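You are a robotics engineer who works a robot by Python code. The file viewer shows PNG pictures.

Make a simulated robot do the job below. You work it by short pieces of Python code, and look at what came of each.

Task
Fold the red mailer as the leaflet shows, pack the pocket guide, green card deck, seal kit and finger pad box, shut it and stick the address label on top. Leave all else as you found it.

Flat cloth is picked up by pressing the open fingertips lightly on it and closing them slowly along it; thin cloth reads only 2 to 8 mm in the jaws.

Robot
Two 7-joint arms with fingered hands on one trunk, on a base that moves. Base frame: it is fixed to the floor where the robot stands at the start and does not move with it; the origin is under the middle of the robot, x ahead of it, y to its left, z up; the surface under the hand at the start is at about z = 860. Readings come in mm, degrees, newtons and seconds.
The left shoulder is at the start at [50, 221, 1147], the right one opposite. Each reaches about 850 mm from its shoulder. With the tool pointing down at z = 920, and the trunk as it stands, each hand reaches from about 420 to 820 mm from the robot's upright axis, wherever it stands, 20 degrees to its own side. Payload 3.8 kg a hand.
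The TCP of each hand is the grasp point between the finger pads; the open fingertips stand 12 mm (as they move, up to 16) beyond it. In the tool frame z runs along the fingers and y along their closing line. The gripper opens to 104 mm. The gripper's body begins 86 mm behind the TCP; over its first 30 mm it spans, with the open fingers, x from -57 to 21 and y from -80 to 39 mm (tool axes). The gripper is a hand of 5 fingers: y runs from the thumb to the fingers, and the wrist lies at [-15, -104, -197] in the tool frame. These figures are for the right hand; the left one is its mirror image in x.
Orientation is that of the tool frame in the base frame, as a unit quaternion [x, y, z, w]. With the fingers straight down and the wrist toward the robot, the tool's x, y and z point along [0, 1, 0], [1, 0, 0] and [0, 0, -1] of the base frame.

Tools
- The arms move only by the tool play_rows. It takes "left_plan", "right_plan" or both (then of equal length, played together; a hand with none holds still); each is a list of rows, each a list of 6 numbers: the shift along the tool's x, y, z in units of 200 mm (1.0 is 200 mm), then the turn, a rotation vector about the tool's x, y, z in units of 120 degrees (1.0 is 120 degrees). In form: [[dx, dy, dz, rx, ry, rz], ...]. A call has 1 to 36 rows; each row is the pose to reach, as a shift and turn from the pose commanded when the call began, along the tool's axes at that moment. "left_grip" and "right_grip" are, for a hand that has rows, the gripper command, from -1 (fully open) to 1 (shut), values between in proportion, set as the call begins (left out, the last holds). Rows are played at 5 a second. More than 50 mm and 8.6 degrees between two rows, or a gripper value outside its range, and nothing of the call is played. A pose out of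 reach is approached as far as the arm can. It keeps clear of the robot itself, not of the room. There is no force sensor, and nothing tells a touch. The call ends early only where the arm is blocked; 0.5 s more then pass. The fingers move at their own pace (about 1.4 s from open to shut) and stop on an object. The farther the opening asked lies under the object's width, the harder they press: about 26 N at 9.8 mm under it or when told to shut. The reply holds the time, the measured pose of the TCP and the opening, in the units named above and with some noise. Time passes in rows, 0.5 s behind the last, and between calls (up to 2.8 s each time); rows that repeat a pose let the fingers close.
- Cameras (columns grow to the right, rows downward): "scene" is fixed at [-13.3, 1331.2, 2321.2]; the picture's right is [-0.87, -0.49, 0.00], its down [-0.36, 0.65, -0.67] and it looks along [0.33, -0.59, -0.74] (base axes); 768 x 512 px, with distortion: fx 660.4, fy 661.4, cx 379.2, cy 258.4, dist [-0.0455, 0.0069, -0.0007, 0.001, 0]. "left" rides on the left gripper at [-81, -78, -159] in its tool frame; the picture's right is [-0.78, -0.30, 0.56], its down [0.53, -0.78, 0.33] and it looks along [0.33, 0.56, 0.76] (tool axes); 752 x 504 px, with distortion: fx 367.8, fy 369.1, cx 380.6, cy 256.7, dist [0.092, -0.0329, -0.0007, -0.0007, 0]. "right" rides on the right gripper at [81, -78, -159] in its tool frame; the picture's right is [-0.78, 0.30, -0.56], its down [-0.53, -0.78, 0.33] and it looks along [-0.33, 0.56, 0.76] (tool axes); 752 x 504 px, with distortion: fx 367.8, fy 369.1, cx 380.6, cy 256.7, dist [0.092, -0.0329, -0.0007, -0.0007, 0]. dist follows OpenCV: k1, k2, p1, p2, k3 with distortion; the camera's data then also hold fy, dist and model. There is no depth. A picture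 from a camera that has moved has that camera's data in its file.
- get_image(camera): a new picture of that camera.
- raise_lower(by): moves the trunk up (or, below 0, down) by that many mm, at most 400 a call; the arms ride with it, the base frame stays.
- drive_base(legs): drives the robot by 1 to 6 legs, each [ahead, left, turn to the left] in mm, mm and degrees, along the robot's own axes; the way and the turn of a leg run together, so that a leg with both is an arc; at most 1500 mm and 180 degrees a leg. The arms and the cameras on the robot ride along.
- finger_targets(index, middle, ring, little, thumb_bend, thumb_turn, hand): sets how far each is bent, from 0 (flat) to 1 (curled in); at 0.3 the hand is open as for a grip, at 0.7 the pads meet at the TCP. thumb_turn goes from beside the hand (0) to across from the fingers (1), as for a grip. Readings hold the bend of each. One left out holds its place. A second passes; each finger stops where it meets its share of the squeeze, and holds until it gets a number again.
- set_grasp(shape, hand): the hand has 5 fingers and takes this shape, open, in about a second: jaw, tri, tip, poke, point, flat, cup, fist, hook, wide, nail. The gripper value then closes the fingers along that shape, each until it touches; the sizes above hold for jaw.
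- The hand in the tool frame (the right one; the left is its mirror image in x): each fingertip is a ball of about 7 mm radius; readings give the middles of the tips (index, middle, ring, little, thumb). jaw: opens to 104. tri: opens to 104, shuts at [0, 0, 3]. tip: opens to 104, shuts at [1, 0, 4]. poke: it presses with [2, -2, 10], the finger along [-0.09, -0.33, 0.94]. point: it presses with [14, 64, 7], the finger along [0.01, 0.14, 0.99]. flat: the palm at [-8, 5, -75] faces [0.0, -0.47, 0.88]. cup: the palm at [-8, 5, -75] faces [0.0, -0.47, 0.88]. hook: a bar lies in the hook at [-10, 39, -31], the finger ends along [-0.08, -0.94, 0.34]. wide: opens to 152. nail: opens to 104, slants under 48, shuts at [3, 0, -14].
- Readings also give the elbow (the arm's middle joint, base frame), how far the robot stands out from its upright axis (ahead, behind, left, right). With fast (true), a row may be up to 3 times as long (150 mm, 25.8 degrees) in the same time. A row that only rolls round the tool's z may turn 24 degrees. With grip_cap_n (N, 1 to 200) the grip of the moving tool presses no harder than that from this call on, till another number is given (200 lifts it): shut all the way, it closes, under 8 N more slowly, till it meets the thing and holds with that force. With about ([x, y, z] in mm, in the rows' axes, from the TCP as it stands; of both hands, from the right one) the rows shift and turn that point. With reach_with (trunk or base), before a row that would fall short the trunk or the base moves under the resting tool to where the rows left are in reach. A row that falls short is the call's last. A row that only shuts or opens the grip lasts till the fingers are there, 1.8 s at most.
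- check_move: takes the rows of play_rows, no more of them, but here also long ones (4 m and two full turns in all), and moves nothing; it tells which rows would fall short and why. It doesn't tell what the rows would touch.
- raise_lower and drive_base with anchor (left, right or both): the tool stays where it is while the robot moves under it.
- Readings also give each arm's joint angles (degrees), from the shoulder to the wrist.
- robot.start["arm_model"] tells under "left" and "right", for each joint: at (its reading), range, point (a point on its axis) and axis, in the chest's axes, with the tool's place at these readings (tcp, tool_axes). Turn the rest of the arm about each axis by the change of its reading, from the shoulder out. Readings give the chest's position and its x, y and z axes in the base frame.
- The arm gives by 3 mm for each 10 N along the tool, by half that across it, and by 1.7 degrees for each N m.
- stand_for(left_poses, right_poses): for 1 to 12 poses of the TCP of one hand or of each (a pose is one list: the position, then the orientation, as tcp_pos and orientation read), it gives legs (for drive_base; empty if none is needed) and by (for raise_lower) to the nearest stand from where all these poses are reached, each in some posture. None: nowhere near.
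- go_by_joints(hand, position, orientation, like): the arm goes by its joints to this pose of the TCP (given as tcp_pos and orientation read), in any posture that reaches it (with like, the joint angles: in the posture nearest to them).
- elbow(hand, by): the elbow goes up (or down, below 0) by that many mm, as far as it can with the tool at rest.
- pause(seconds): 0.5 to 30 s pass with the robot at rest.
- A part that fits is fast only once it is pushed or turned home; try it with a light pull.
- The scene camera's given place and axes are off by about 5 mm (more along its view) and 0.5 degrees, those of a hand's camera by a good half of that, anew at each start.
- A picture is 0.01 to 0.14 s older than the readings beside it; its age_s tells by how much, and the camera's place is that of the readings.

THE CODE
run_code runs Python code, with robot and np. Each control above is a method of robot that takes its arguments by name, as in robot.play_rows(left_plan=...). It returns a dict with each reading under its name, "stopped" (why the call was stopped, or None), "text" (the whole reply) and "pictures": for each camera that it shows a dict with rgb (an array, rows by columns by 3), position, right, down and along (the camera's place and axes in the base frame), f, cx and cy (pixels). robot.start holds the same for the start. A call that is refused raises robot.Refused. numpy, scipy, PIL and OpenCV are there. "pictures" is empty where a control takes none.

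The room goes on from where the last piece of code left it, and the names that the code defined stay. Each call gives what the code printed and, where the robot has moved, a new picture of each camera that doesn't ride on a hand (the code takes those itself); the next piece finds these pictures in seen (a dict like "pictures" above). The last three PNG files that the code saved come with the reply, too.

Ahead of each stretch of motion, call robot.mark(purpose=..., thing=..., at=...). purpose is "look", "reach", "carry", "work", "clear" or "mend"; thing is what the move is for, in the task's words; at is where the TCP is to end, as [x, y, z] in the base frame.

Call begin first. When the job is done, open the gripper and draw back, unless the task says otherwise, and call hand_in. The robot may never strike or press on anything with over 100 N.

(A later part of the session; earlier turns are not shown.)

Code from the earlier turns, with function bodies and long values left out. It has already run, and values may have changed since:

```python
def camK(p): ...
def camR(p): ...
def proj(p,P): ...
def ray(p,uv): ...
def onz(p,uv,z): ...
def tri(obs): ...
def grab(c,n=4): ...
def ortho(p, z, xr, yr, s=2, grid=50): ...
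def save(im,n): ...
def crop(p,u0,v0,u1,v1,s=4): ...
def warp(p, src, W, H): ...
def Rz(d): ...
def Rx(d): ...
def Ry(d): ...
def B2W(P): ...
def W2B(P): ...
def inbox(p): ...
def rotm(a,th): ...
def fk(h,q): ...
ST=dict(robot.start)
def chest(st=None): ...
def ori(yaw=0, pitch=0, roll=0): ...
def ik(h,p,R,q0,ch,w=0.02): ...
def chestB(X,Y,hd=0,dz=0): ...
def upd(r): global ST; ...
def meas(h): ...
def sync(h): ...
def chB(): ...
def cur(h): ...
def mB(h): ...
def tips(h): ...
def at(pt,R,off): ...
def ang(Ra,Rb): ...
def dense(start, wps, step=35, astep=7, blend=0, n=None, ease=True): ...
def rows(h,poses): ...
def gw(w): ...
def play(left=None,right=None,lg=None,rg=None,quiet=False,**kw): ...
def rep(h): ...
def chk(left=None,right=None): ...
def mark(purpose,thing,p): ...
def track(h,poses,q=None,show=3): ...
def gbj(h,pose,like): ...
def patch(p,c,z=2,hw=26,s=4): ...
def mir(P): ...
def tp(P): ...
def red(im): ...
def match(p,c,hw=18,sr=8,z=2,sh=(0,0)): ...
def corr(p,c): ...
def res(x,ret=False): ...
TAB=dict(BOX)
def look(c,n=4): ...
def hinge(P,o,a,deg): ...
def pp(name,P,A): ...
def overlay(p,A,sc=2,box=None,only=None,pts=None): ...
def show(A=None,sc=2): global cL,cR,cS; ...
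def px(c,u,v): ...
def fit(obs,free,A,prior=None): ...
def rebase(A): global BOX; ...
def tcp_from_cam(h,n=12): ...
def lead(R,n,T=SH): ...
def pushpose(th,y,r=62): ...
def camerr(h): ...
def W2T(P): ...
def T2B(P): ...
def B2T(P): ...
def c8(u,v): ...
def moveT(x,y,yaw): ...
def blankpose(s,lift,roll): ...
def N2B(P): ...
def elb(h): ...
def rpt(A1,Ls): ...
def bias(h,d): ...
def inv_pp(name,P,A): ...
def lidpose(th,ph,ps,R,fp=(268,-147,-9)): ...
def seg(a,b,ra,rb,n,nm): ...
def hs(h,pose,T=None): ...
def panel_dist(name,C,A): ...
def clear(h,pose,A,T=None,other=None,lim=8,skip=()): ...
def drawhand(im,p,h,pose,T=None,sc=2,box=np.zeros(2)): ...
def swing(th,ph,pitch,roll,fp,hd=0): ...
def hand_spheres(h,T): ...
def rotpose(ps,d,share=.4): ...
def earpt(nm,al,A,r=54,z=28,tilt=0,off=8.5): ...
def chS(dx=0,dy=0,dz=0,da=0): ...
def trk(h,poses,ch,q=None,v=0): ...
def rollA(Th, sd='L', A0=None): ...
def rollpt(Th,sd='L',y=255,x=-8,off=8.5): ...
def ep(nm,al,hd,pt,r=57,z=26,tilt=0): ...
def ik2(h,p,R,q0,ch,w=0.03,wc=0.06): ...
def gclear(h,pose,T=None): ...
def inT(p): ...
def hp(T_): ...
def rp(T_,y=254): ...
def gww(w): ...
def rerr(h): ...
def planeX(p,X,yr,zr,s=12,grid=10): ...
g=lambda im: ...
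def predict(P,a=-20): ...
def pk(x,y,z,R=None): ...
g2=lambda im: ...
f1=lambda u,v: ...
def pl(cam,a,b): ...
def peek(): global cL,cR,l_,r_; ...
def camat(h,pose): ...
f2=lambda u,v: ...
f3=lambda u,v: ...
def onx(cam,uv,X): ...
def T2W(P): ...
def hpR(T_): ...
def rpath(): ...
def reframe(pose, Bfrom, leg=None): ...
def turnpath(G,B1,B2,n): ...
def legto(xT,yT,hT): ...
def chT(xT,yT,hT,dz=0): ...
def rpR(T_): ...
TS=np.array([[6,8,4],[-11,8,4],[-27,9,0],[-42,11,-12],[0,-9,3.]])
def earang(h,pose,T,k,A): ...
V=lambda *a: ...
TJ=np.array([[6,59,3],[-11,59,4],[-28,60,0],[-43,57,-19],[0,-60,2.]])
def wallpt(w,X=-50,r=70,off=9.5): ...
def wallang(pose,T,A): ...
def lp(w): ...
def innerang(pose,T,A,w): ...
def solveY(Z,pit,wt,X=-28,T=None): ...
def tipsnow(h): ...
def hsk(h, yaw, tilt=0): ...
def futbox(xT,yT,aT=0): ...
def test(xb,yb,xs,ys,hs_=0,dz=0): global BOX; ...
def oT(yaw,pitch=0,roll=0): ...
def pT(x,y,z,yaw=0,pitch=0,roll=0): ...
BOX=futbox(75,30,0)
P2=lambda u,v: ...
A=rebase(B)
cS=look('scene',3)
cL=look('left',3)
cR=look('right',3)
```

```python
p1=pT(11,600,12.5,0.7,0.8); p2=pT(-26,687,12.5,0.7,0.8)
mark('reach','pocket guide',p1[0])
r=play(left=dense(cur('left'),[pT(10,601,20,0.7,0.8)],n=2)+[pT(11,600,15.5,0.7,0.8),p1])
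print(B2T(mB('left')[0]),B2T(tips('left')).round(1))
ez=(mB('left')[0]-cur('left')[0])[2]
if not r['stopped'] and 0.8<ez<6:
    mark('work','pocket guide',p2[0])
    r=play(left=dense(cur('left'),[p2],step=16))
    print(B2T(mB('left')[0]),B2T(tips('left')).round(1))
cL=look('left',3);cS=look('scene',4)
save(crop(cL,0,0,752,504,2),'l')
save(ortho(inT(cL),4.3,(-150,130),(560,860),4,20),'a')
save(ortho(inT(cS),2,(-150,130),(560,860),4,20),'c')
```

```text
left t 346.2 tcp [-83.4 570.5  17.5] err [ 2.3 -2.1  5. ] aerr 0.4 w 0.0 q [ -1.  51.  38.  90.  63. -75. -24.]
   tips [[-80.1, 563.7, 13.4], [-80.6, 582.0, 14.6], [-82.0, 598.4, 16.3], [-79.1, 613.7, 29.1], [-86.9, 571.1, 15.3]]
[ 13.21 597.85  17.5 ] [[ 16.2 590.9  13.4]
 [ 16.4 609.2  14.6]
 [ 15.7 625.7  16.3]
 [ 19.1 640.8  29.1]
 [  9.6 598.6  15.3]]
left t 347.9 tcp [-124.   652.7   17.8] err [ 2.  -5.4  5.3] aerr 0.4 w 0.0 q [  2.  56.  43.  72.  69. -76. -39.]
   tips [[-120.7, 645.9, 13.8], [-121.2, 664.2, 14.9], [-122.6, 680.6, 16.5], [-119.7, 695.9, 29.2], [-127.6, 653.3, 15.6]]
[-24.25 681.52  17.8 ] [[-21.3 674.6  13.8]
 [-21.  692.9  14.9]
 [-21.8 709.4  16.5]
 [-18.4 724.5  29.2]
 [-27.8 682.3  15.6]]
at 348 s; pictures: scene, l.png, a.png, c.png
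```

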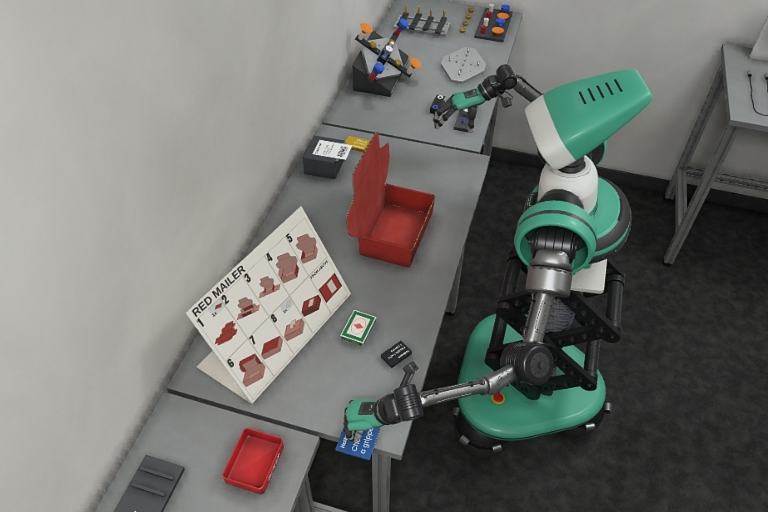

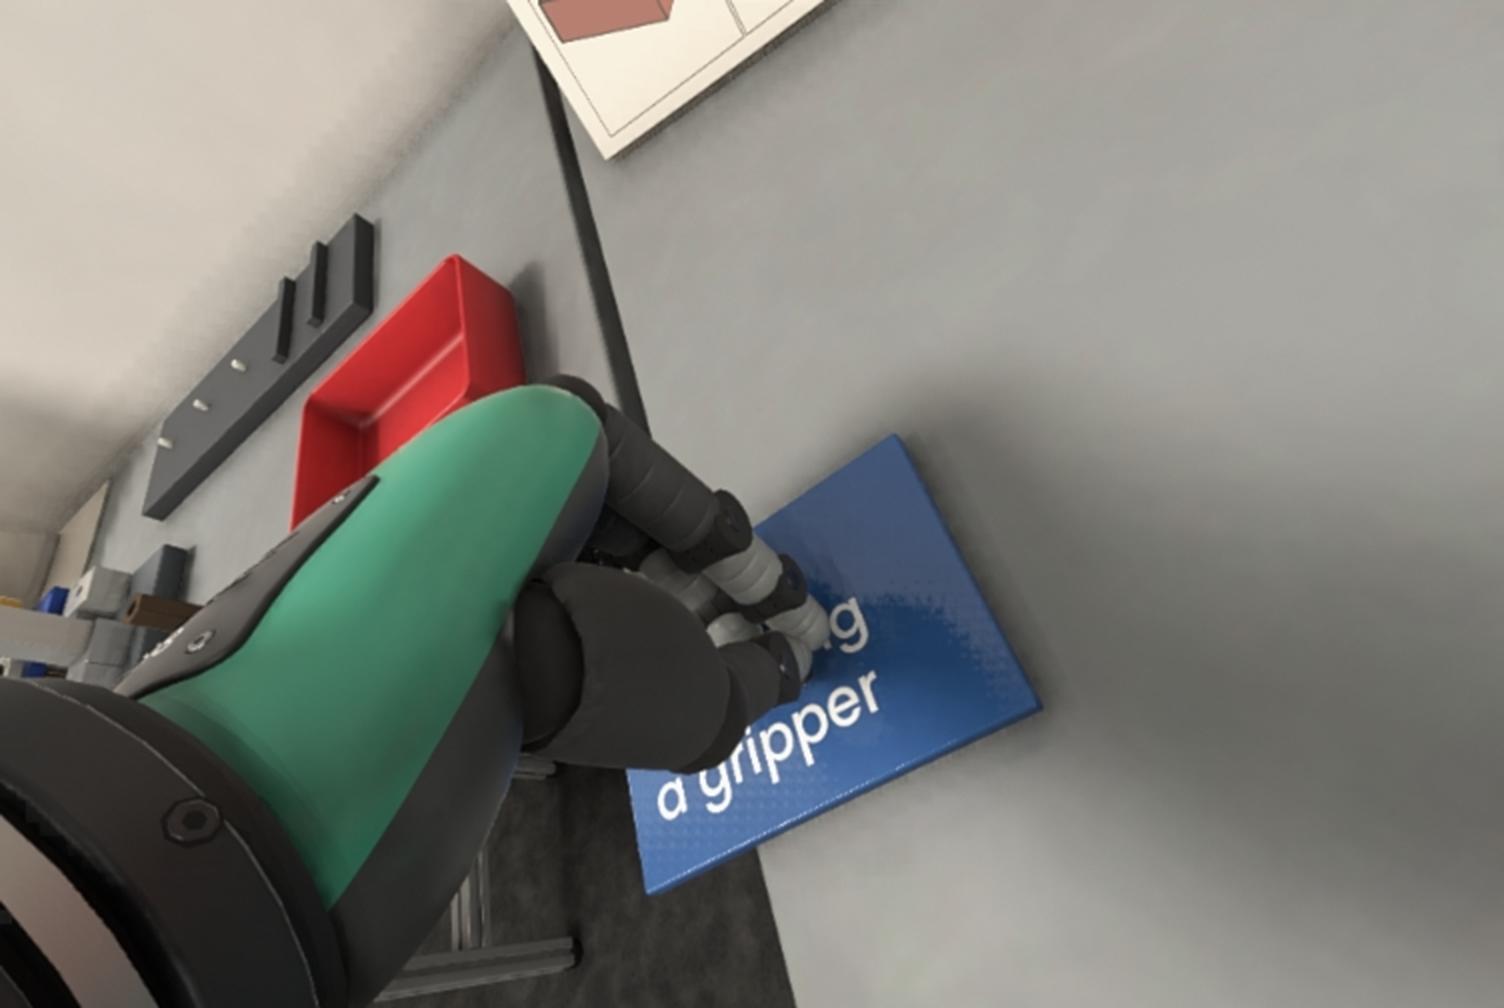

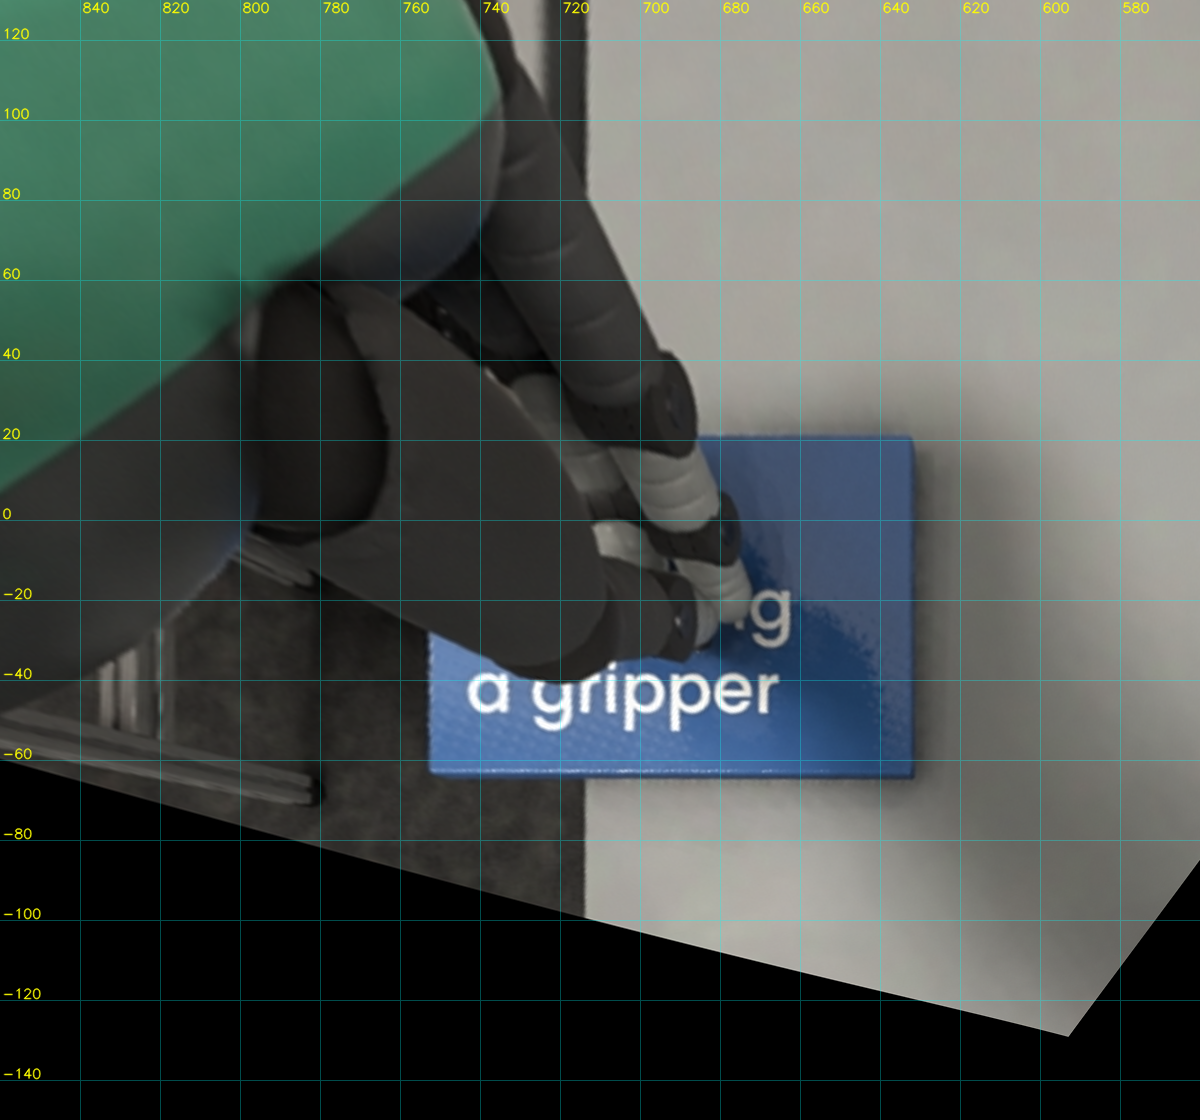

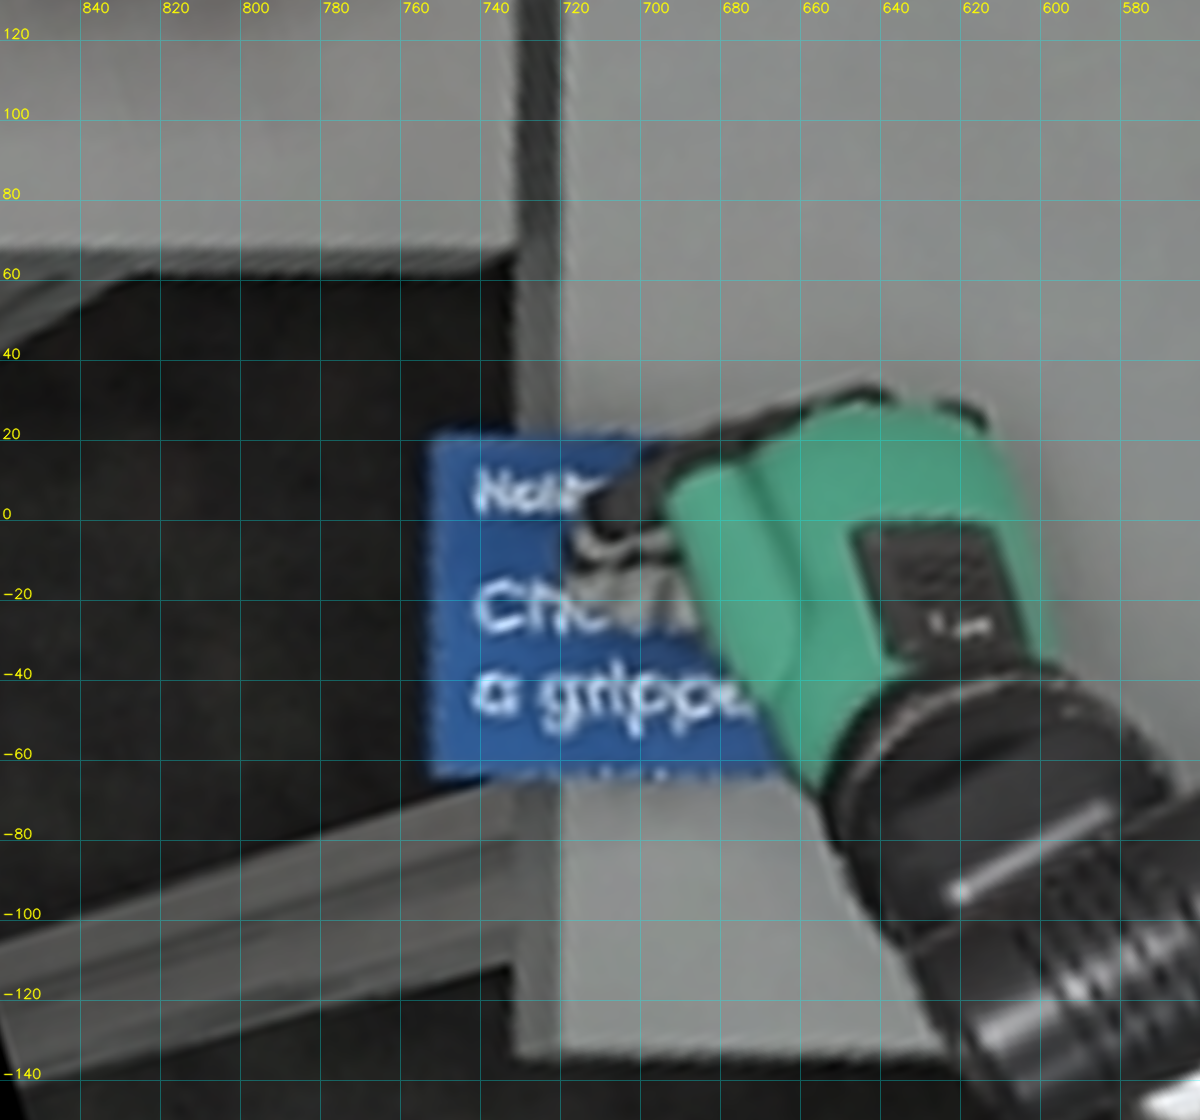

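```python
mark('work','pocket guide',pT(-26,696,12.5)[0])
r=play(left=[pT(-26,692,13,0.7,0.8),pT(-26,696,13,0.7,0.8),pT(-26,696,19,0.7,0.8),pT(-25,699,27,0.7,0.8)])
p3=pT(-22.5,736,24,0.3,0.8)
mark('reach','pocket guide',pT(-22.5,736,5)[0])
r=play(left=dense(cur('left'),[pT(-24,716,28,0.5,0.8),p3],n=6),lg=-1)
print(B2T(mB('left')[0]),B2T(tips('left')).round(1))
cL=look('left',3);cS=look('scene',4)
save(crop(cL,0,0,752,504,2),'l')
save(ortho(inT(cL),5,(-150,130),(560,860),4,20),'a')
save(ortho(inT(cS),2,(-150,130),(560,860),4,20),'c')
print(B2T(tipsnow('left')[1]))
```

```text
left t 349.1 tcp [-124.7  667.7   28.1] err [ 0.7 -2.4  1.1] aerr 0.2 w 0.0 q [  4.  59.  42.  68.  70. -77. -40.]
   tips [[-121.5, 660.9, 24.0], [-121.9, 679.2, 25.2], [-123.2, 695.6, 26.9], [-120.3, 710.8, 39.6], [-128.3, 668.3, 25.9]]
left t 350.8 tcp [-123.7  704.2   24.5] err [ 0.6 -3.   0.5] aerr 0.4 w 103.4 q [ 14.  64.  33.  53.  73. -75. -48.]
   tips [[-64.9, 701.6, 20.8], [-65.2, 718.2, 21.5], [-66.1, 734.6, 24.9], [-70.4, 750.3, 43.2], [-183.2, 701.0, 22.5]]
[-22.   733.02  24.5 ] [[ 36.6 728.1  20.8]
 [ 37.  744.7  21.5]
 [ 36.7 761.2  24.9]
 [ 33.  777.   43.2]
 [-81.6 732.   22.5]]
[[ 35.78 728.61  23.  ]
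 [ 36.65 745.85  22.  ]
 [ 36.32 762.34  25.  ]
 [ 31.65 777.77  44.  ]
 [-82.96 734.26  22.  ]]
at 351 s; pictures: scene, l.png, a.png, c.png
```

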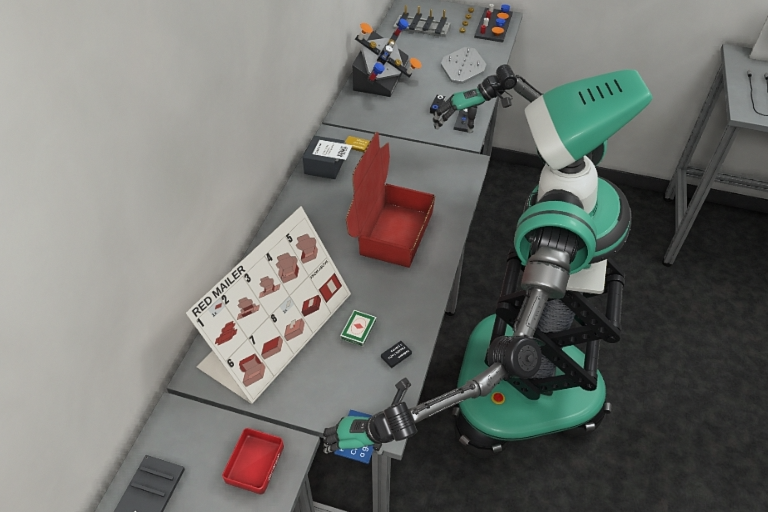

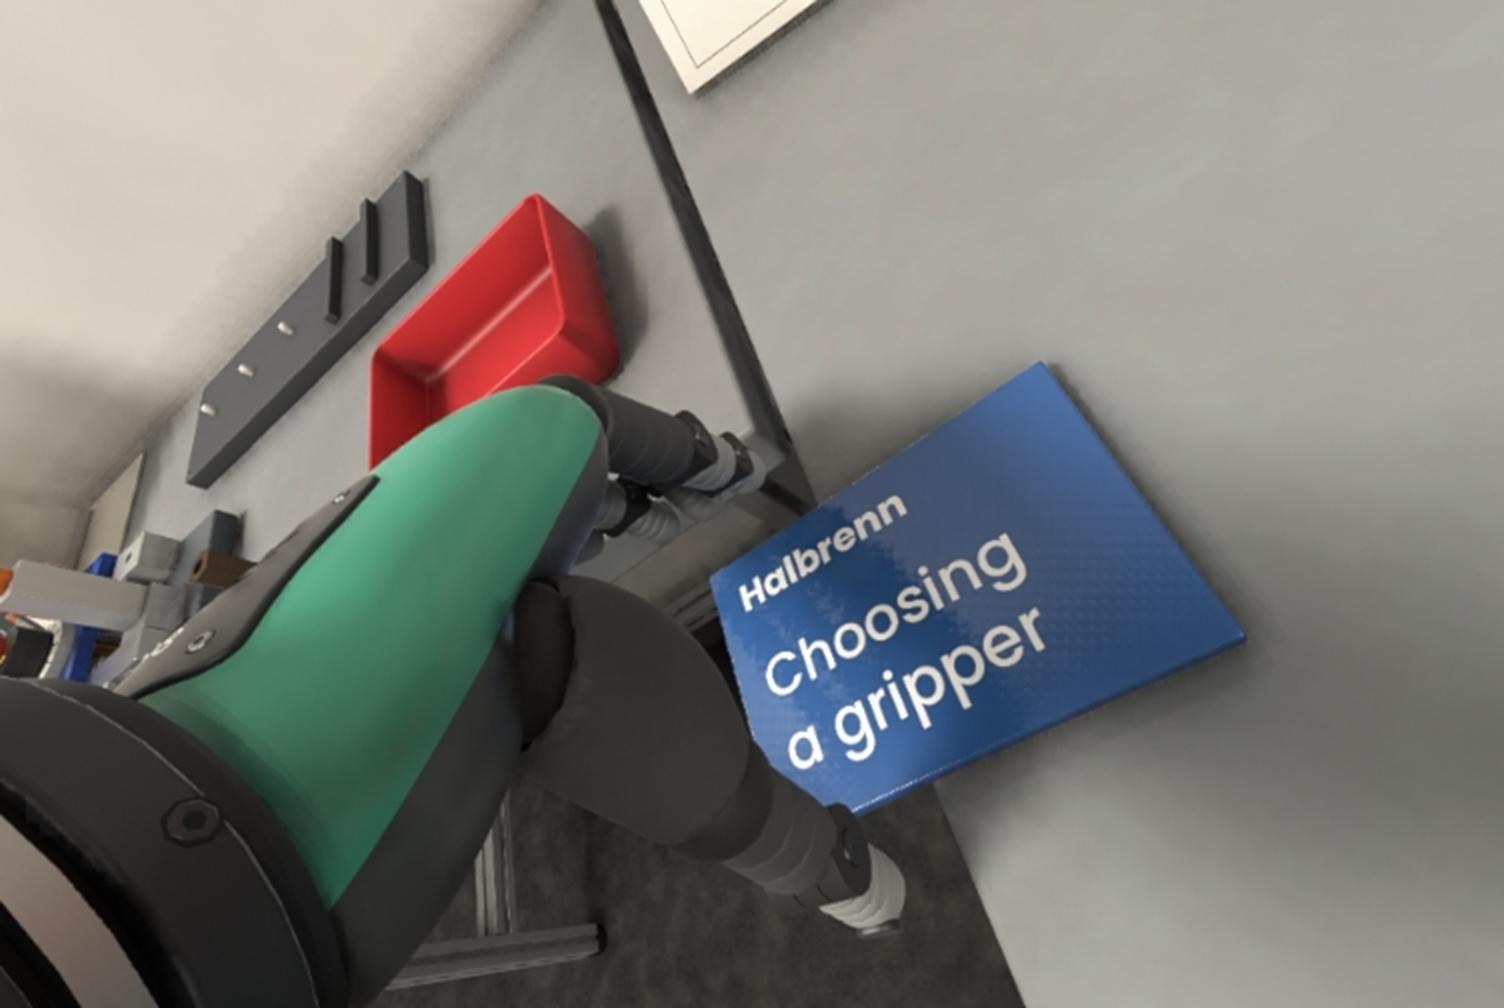

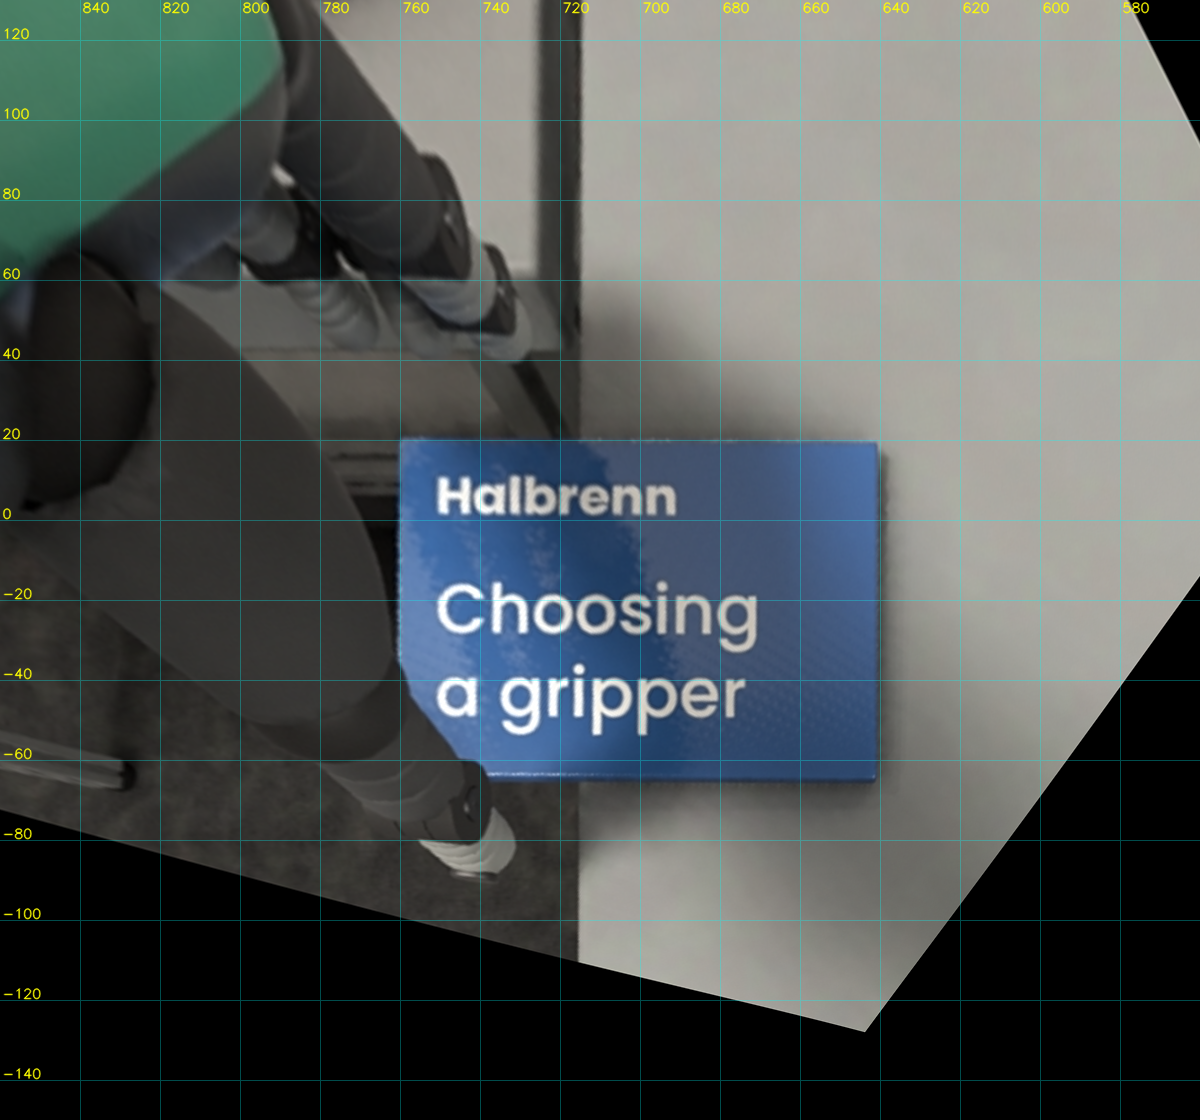

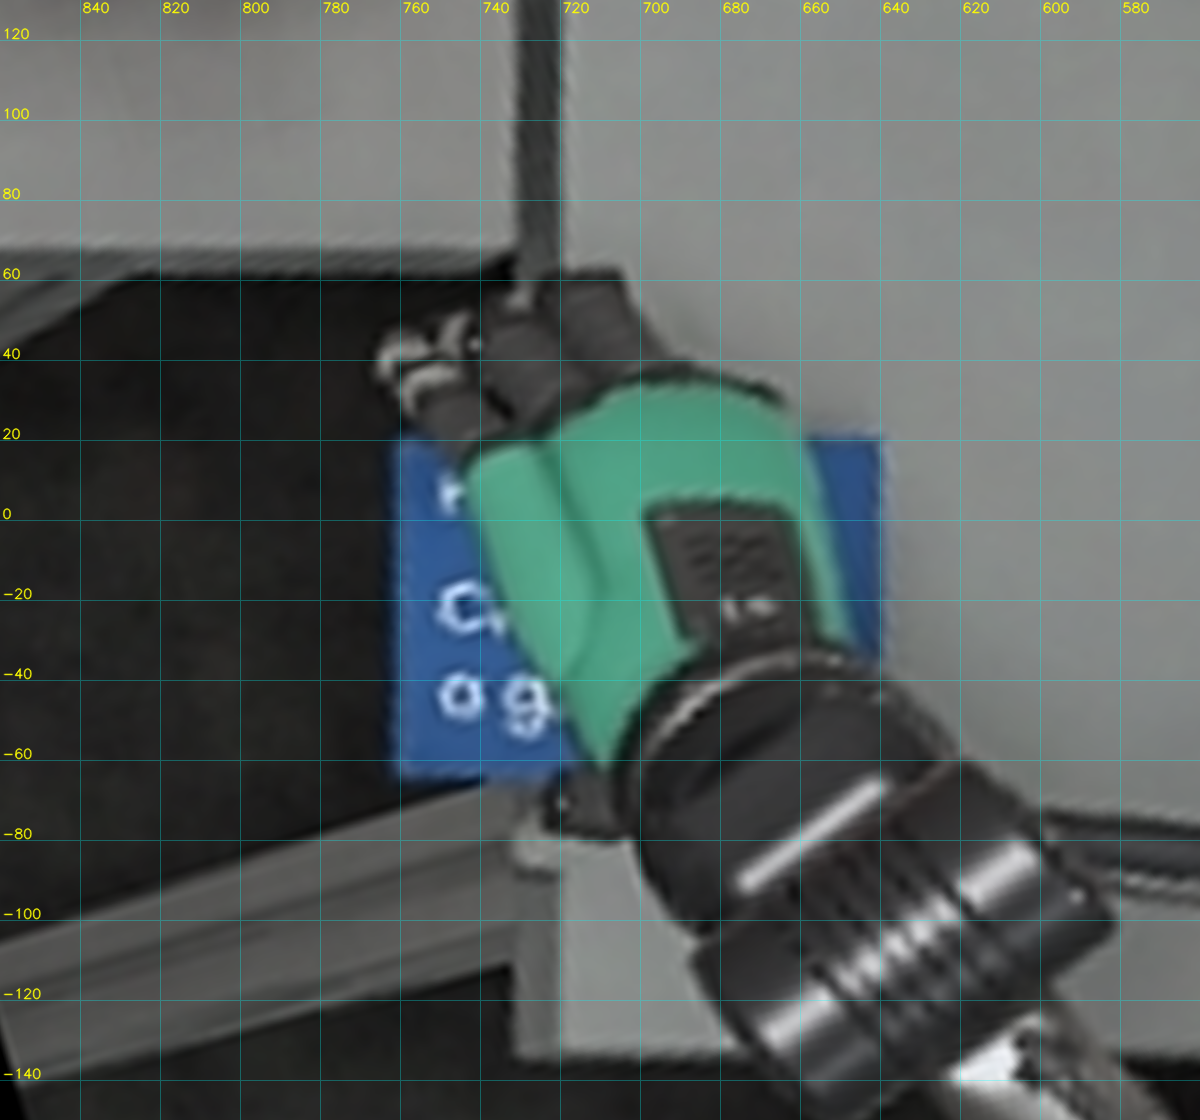

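```python
p4=pT(-22.3,735,4.3,0,0.8)
r=play(left=dense(cur('left'),[p4],n=3))
print(B2T(mB('left')[0]),B2T(tips('left')).round(1))
if not r['stopped'] and abs((mB('left')[0]-cur('left')[0])[2])<2:
    r=play(left=[p4],lg=1,grip_cap_n=14)
print(B2T(mB('left')[0]),B2T(tips('left')).round(1))
cL=look('left',3)
save(crop(cL,0,0,752,504,2),'l')
save(ortho(inT(cL),5,(-150,130),(560,860),4,20),'a')
print(r['text'][:900])
```

```text
left t 351.8 tcp [-122.3  706.6    5.7] err [1.7 0.4 1.4] aerr 0.3 w 103.4 q [ 16.  63.  31.  51.  73. -74. -51.]
   tips [[-63.6, 703.5, 2.0], [-63.7, 720.1, 2.7], [-64.5, 736.5, 6.1], [-68.7, 752.2, 24.4], [-181.8, 703.9, 3.7]]
[-20.54 735.35   5.7 ] [[ 38.  729.9   2. ]
 [ 38.6 746.5   2.7]
 [ 38.4 763.    6.1]
 [ 34.8 778.9  24.4]
 [-80.1 734.9   3.7]]
left t 352.9 tcp [-122.2  706.5    5.8] err [1.9 0.3 1.5] aerr 0.3 w 85.2 q [ 16.  63.  31.  51.  73. -74. -51.]
   tips [[-67.2, 702.6, 2.5], [-77.7, 719.6, 2.2], [-77.7, 735.7, 6.4], [-82.8, 750.8, 18.6], [-173.8, 704.5, 2.5]]
[-20.37 735.21   5.8 ] [[ 34.4 729.2   2.5]
 [ 24.6 746.6   2.2]
 [ 25.1 762.6   6.4]
 [ 20.6 778.   18.6]
 [-72.  735.2   2.5]]
t: 352.9
left_tcp_pos: [380.8, 757.9, 865.8]
left_orientation: [0.622, 0.783, 0.007, 0.004]
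left_grip_width: 85.2
left_shape: jaw
left_bend: [0.33, 0.41, 0.41, 0.46, 0.38, 0.98]
left_fingertips: [[-6.2, 54.7, 4.2], [11.2, 44.9, 4.3], [27.3, 45.6, 0.2], [42.7, 41.3, -12.0], [0.1, -51.7, 2.5]]
left_joint angles: [15.7, 63.0, 30.9, 50.6, 73.0, -73.7, -50.8]
left_elbow: [135.9, 450.2, 1028.3]
right_tcp_pos: [623.1, -261.4, 1031.7]
right_orientation: [0.434, 0.891, 0.118, 0.058]
right_grip_width: 102.2
right_shape: wide
right_bend: [0.32, 0.32, 0.31, 0.33, 0.31, 0.97]
right_fingertips: [[6.7, 56.4, 2.5], [-10.5, 57.2, 4.2], [-27.4, 57.5, 0.0], [-41.9, 54.2, -17.3], [-0.4, -57.7, 2.2]]
right_joint angles: [-7.6, 53.9, 42.6, 136.7, 79.5, -77.4, -1.0]
right_elbow: [288.8, -499.6, 990.8]
left joints allow a turn about the tool's z of: [10.0, -140.0]
trunk travel left (down, up): [-225.0, 231.0]
r
at 353 s; pictures: scene, l.png, a.png
```

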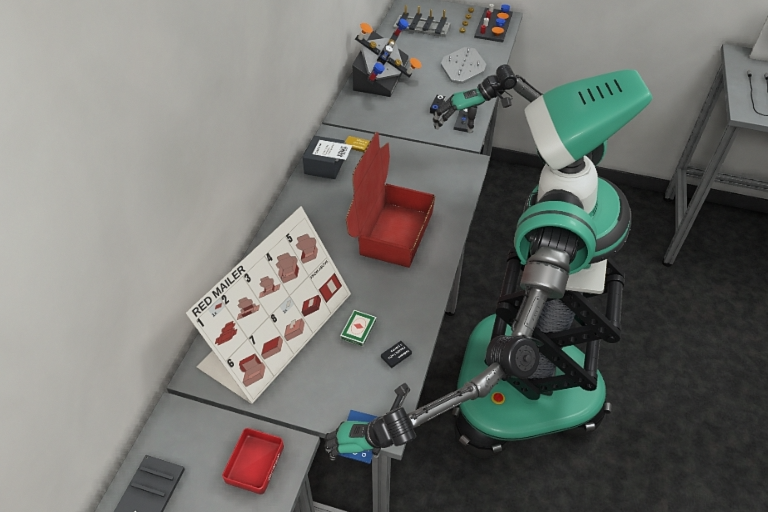

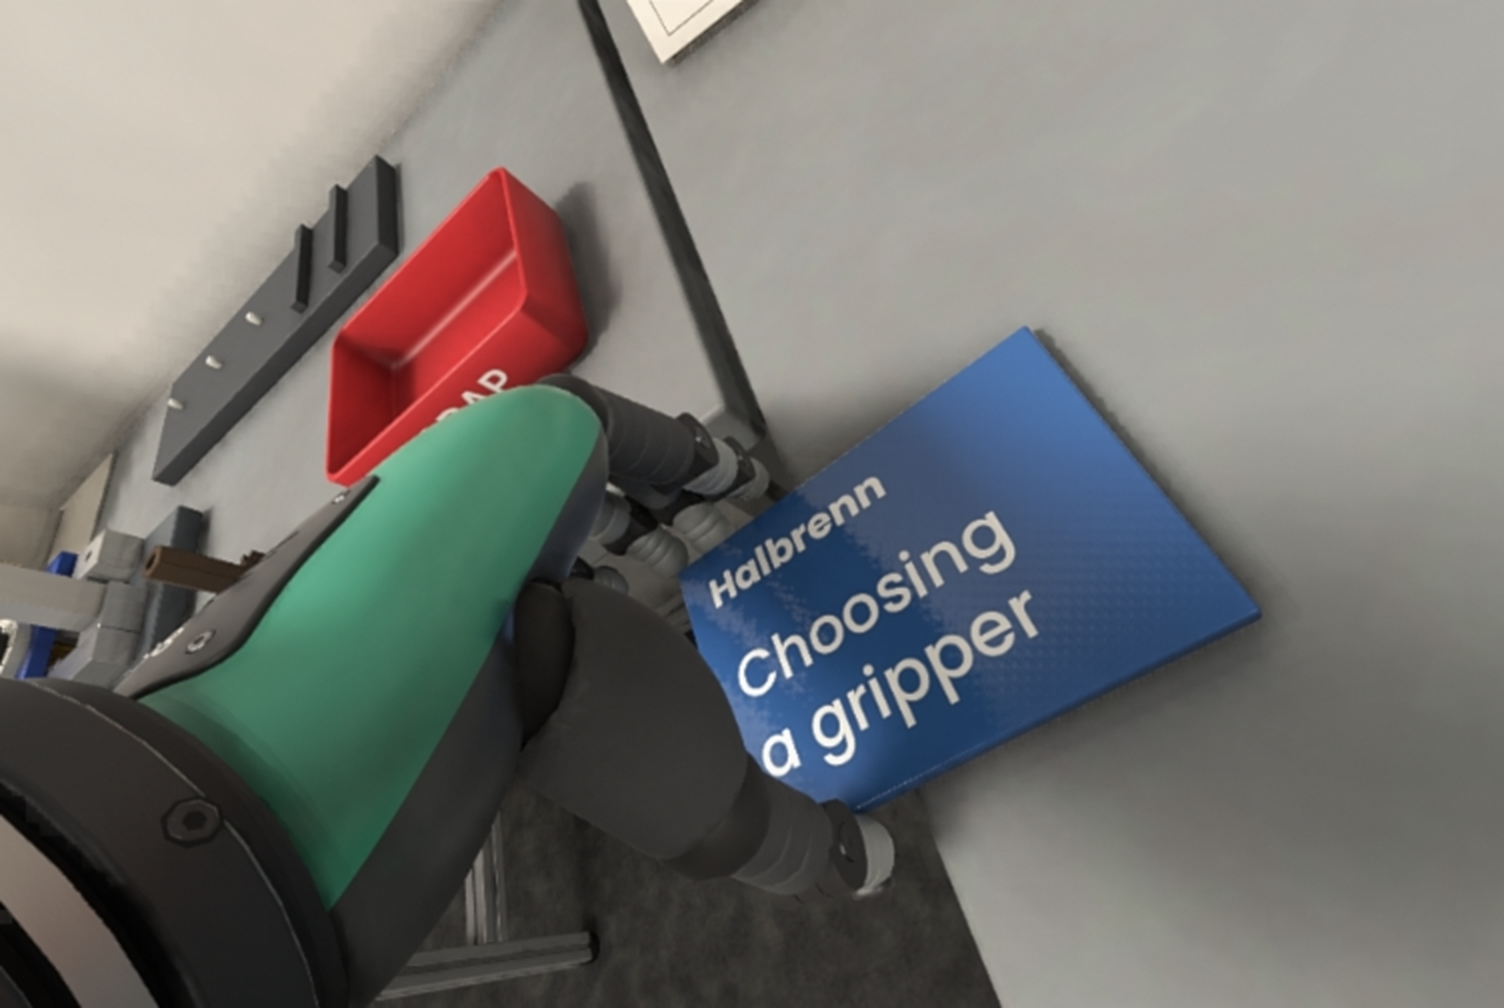

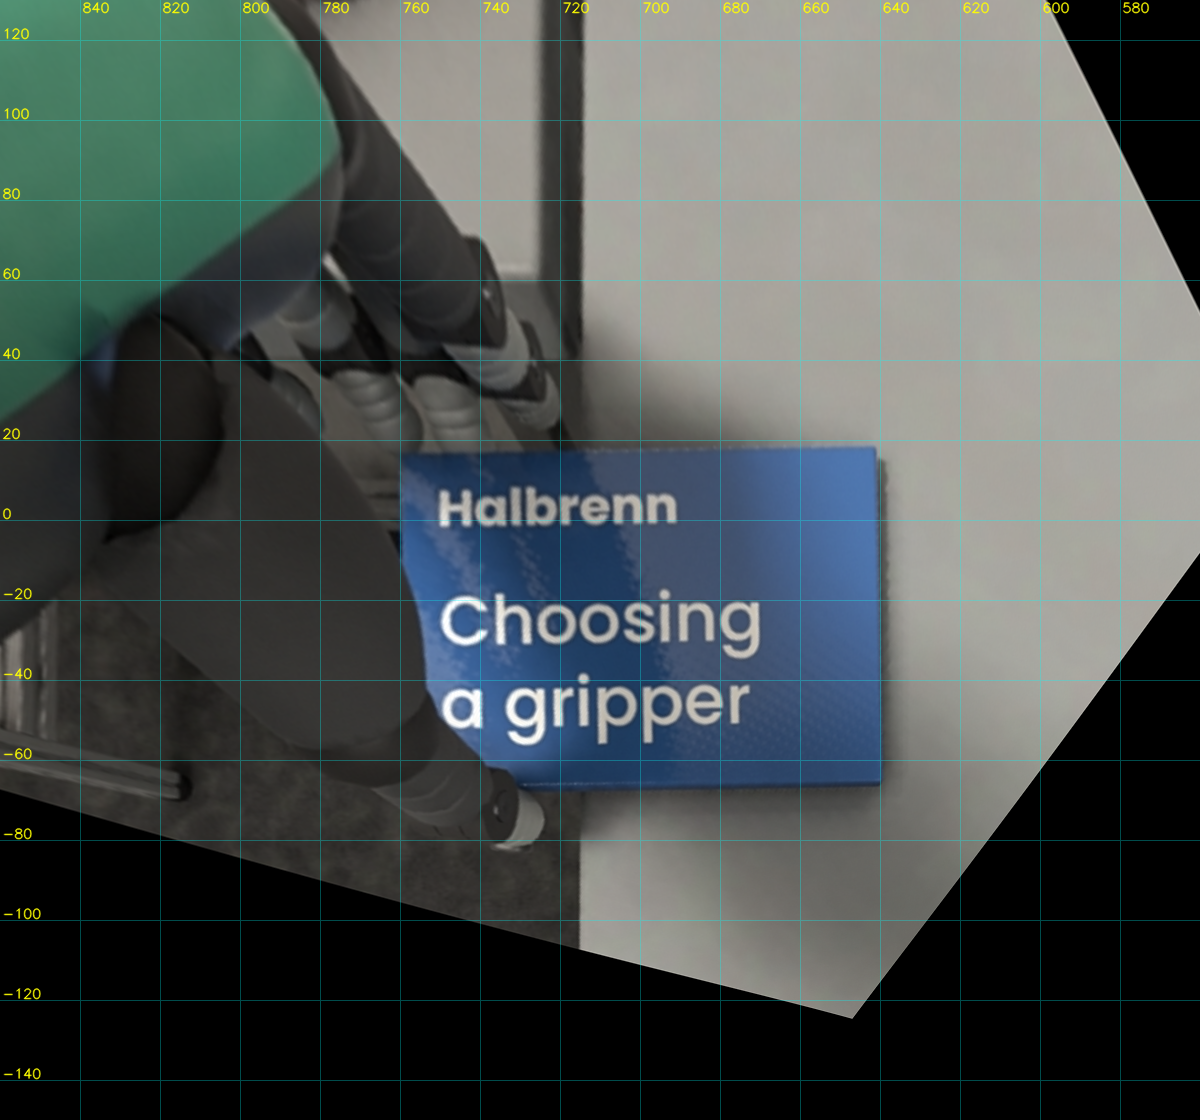

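```python
t=tipsnow('left');print(t[0],B2T(t[1]))
cL=look('left',3)
save(crop(cL,250,170,500,460,5),'l')
```

```text
[[ -6.7   54.89   3.07]
 [  9.85  45.35   2.93]
 [ 26.12  46.05  -1.06]
 [ 41.77  40.57 -13.13]
 [ -1.55 -52.67   1.56]] [[ 32.63 728.3    2.  ]
 [ 23.08 744.85   2.  ]
 [ 23.73 761.12   6.  ]
 [ 18.08 776.77  18.  ]
 [-74.94 733.45   2.  ]]
at 353 s; pictures: scene, l.png
```

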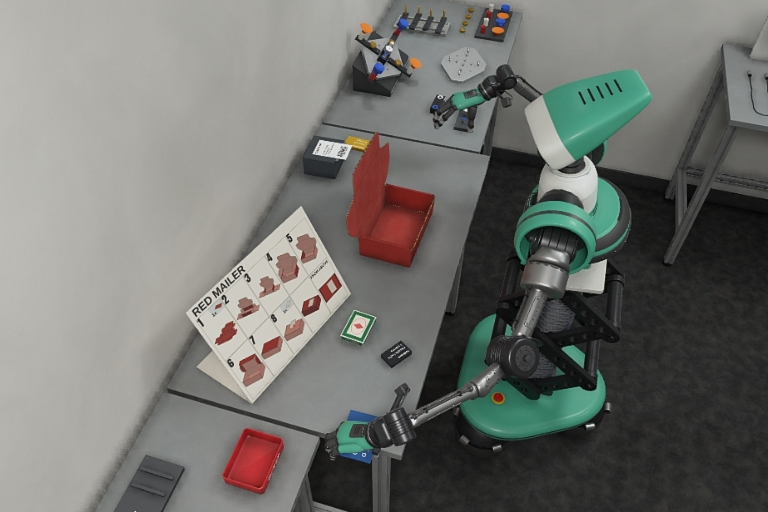

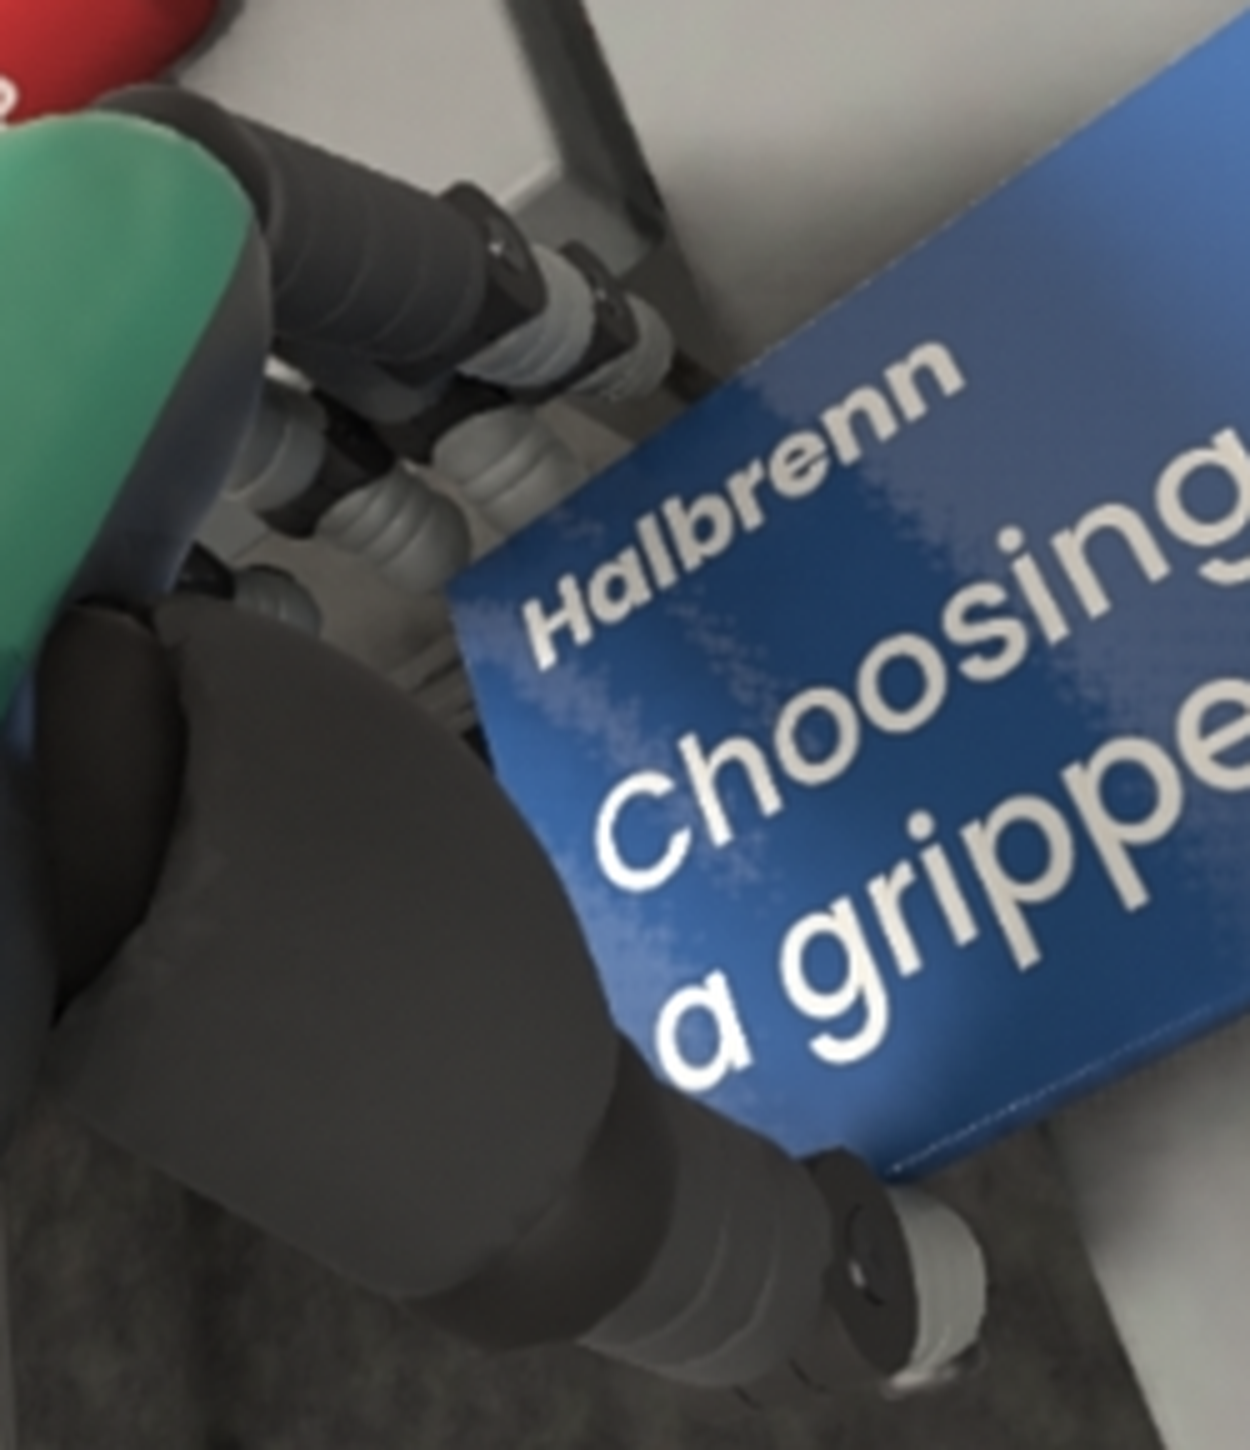

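```python
r=upd(robot.finger_targets(index=0.48,middle=0.48,ring=0.42,thumb_bend=0.46,hand='left'))
print(ST['left_bend'],ST['left_fingertips'],ST['left_grip_width']);rep('left')
cL=look('left',3)
save(crop(cL,250,130,660,460,3),'l')
save(ortho(inT(cL),5,(-100,60),(620,790),5,20),'a')
```

```text
[0.36, 0.39, 0.41, 0.41, 0.43, 0.97] [[-7.1, 51.7, 5.2], [12.2, 46.3, 3.7], [28.1, 46.4, 0.4], [42.1, 47.0, -14.0], [-4.3, -46.8, 3.0]] 82.7
left t 353.9 tcp [-122.2  706.6    5.8] err [1.8 0.4 1.5] aerr 0.3 w 82.7 q [ 16.  63.  31.  51.  73. -74. -51.]
   tips [[-70.2, 701.7, 1.4], [-76.4, 720.7, 2.9], [-77.0, 736.6, 6.2], [-77.2, 750.6, 20.7], [-168.8, 700.4, 2.0]]
at 354 s; pictures: scene, l.png, a.png
```

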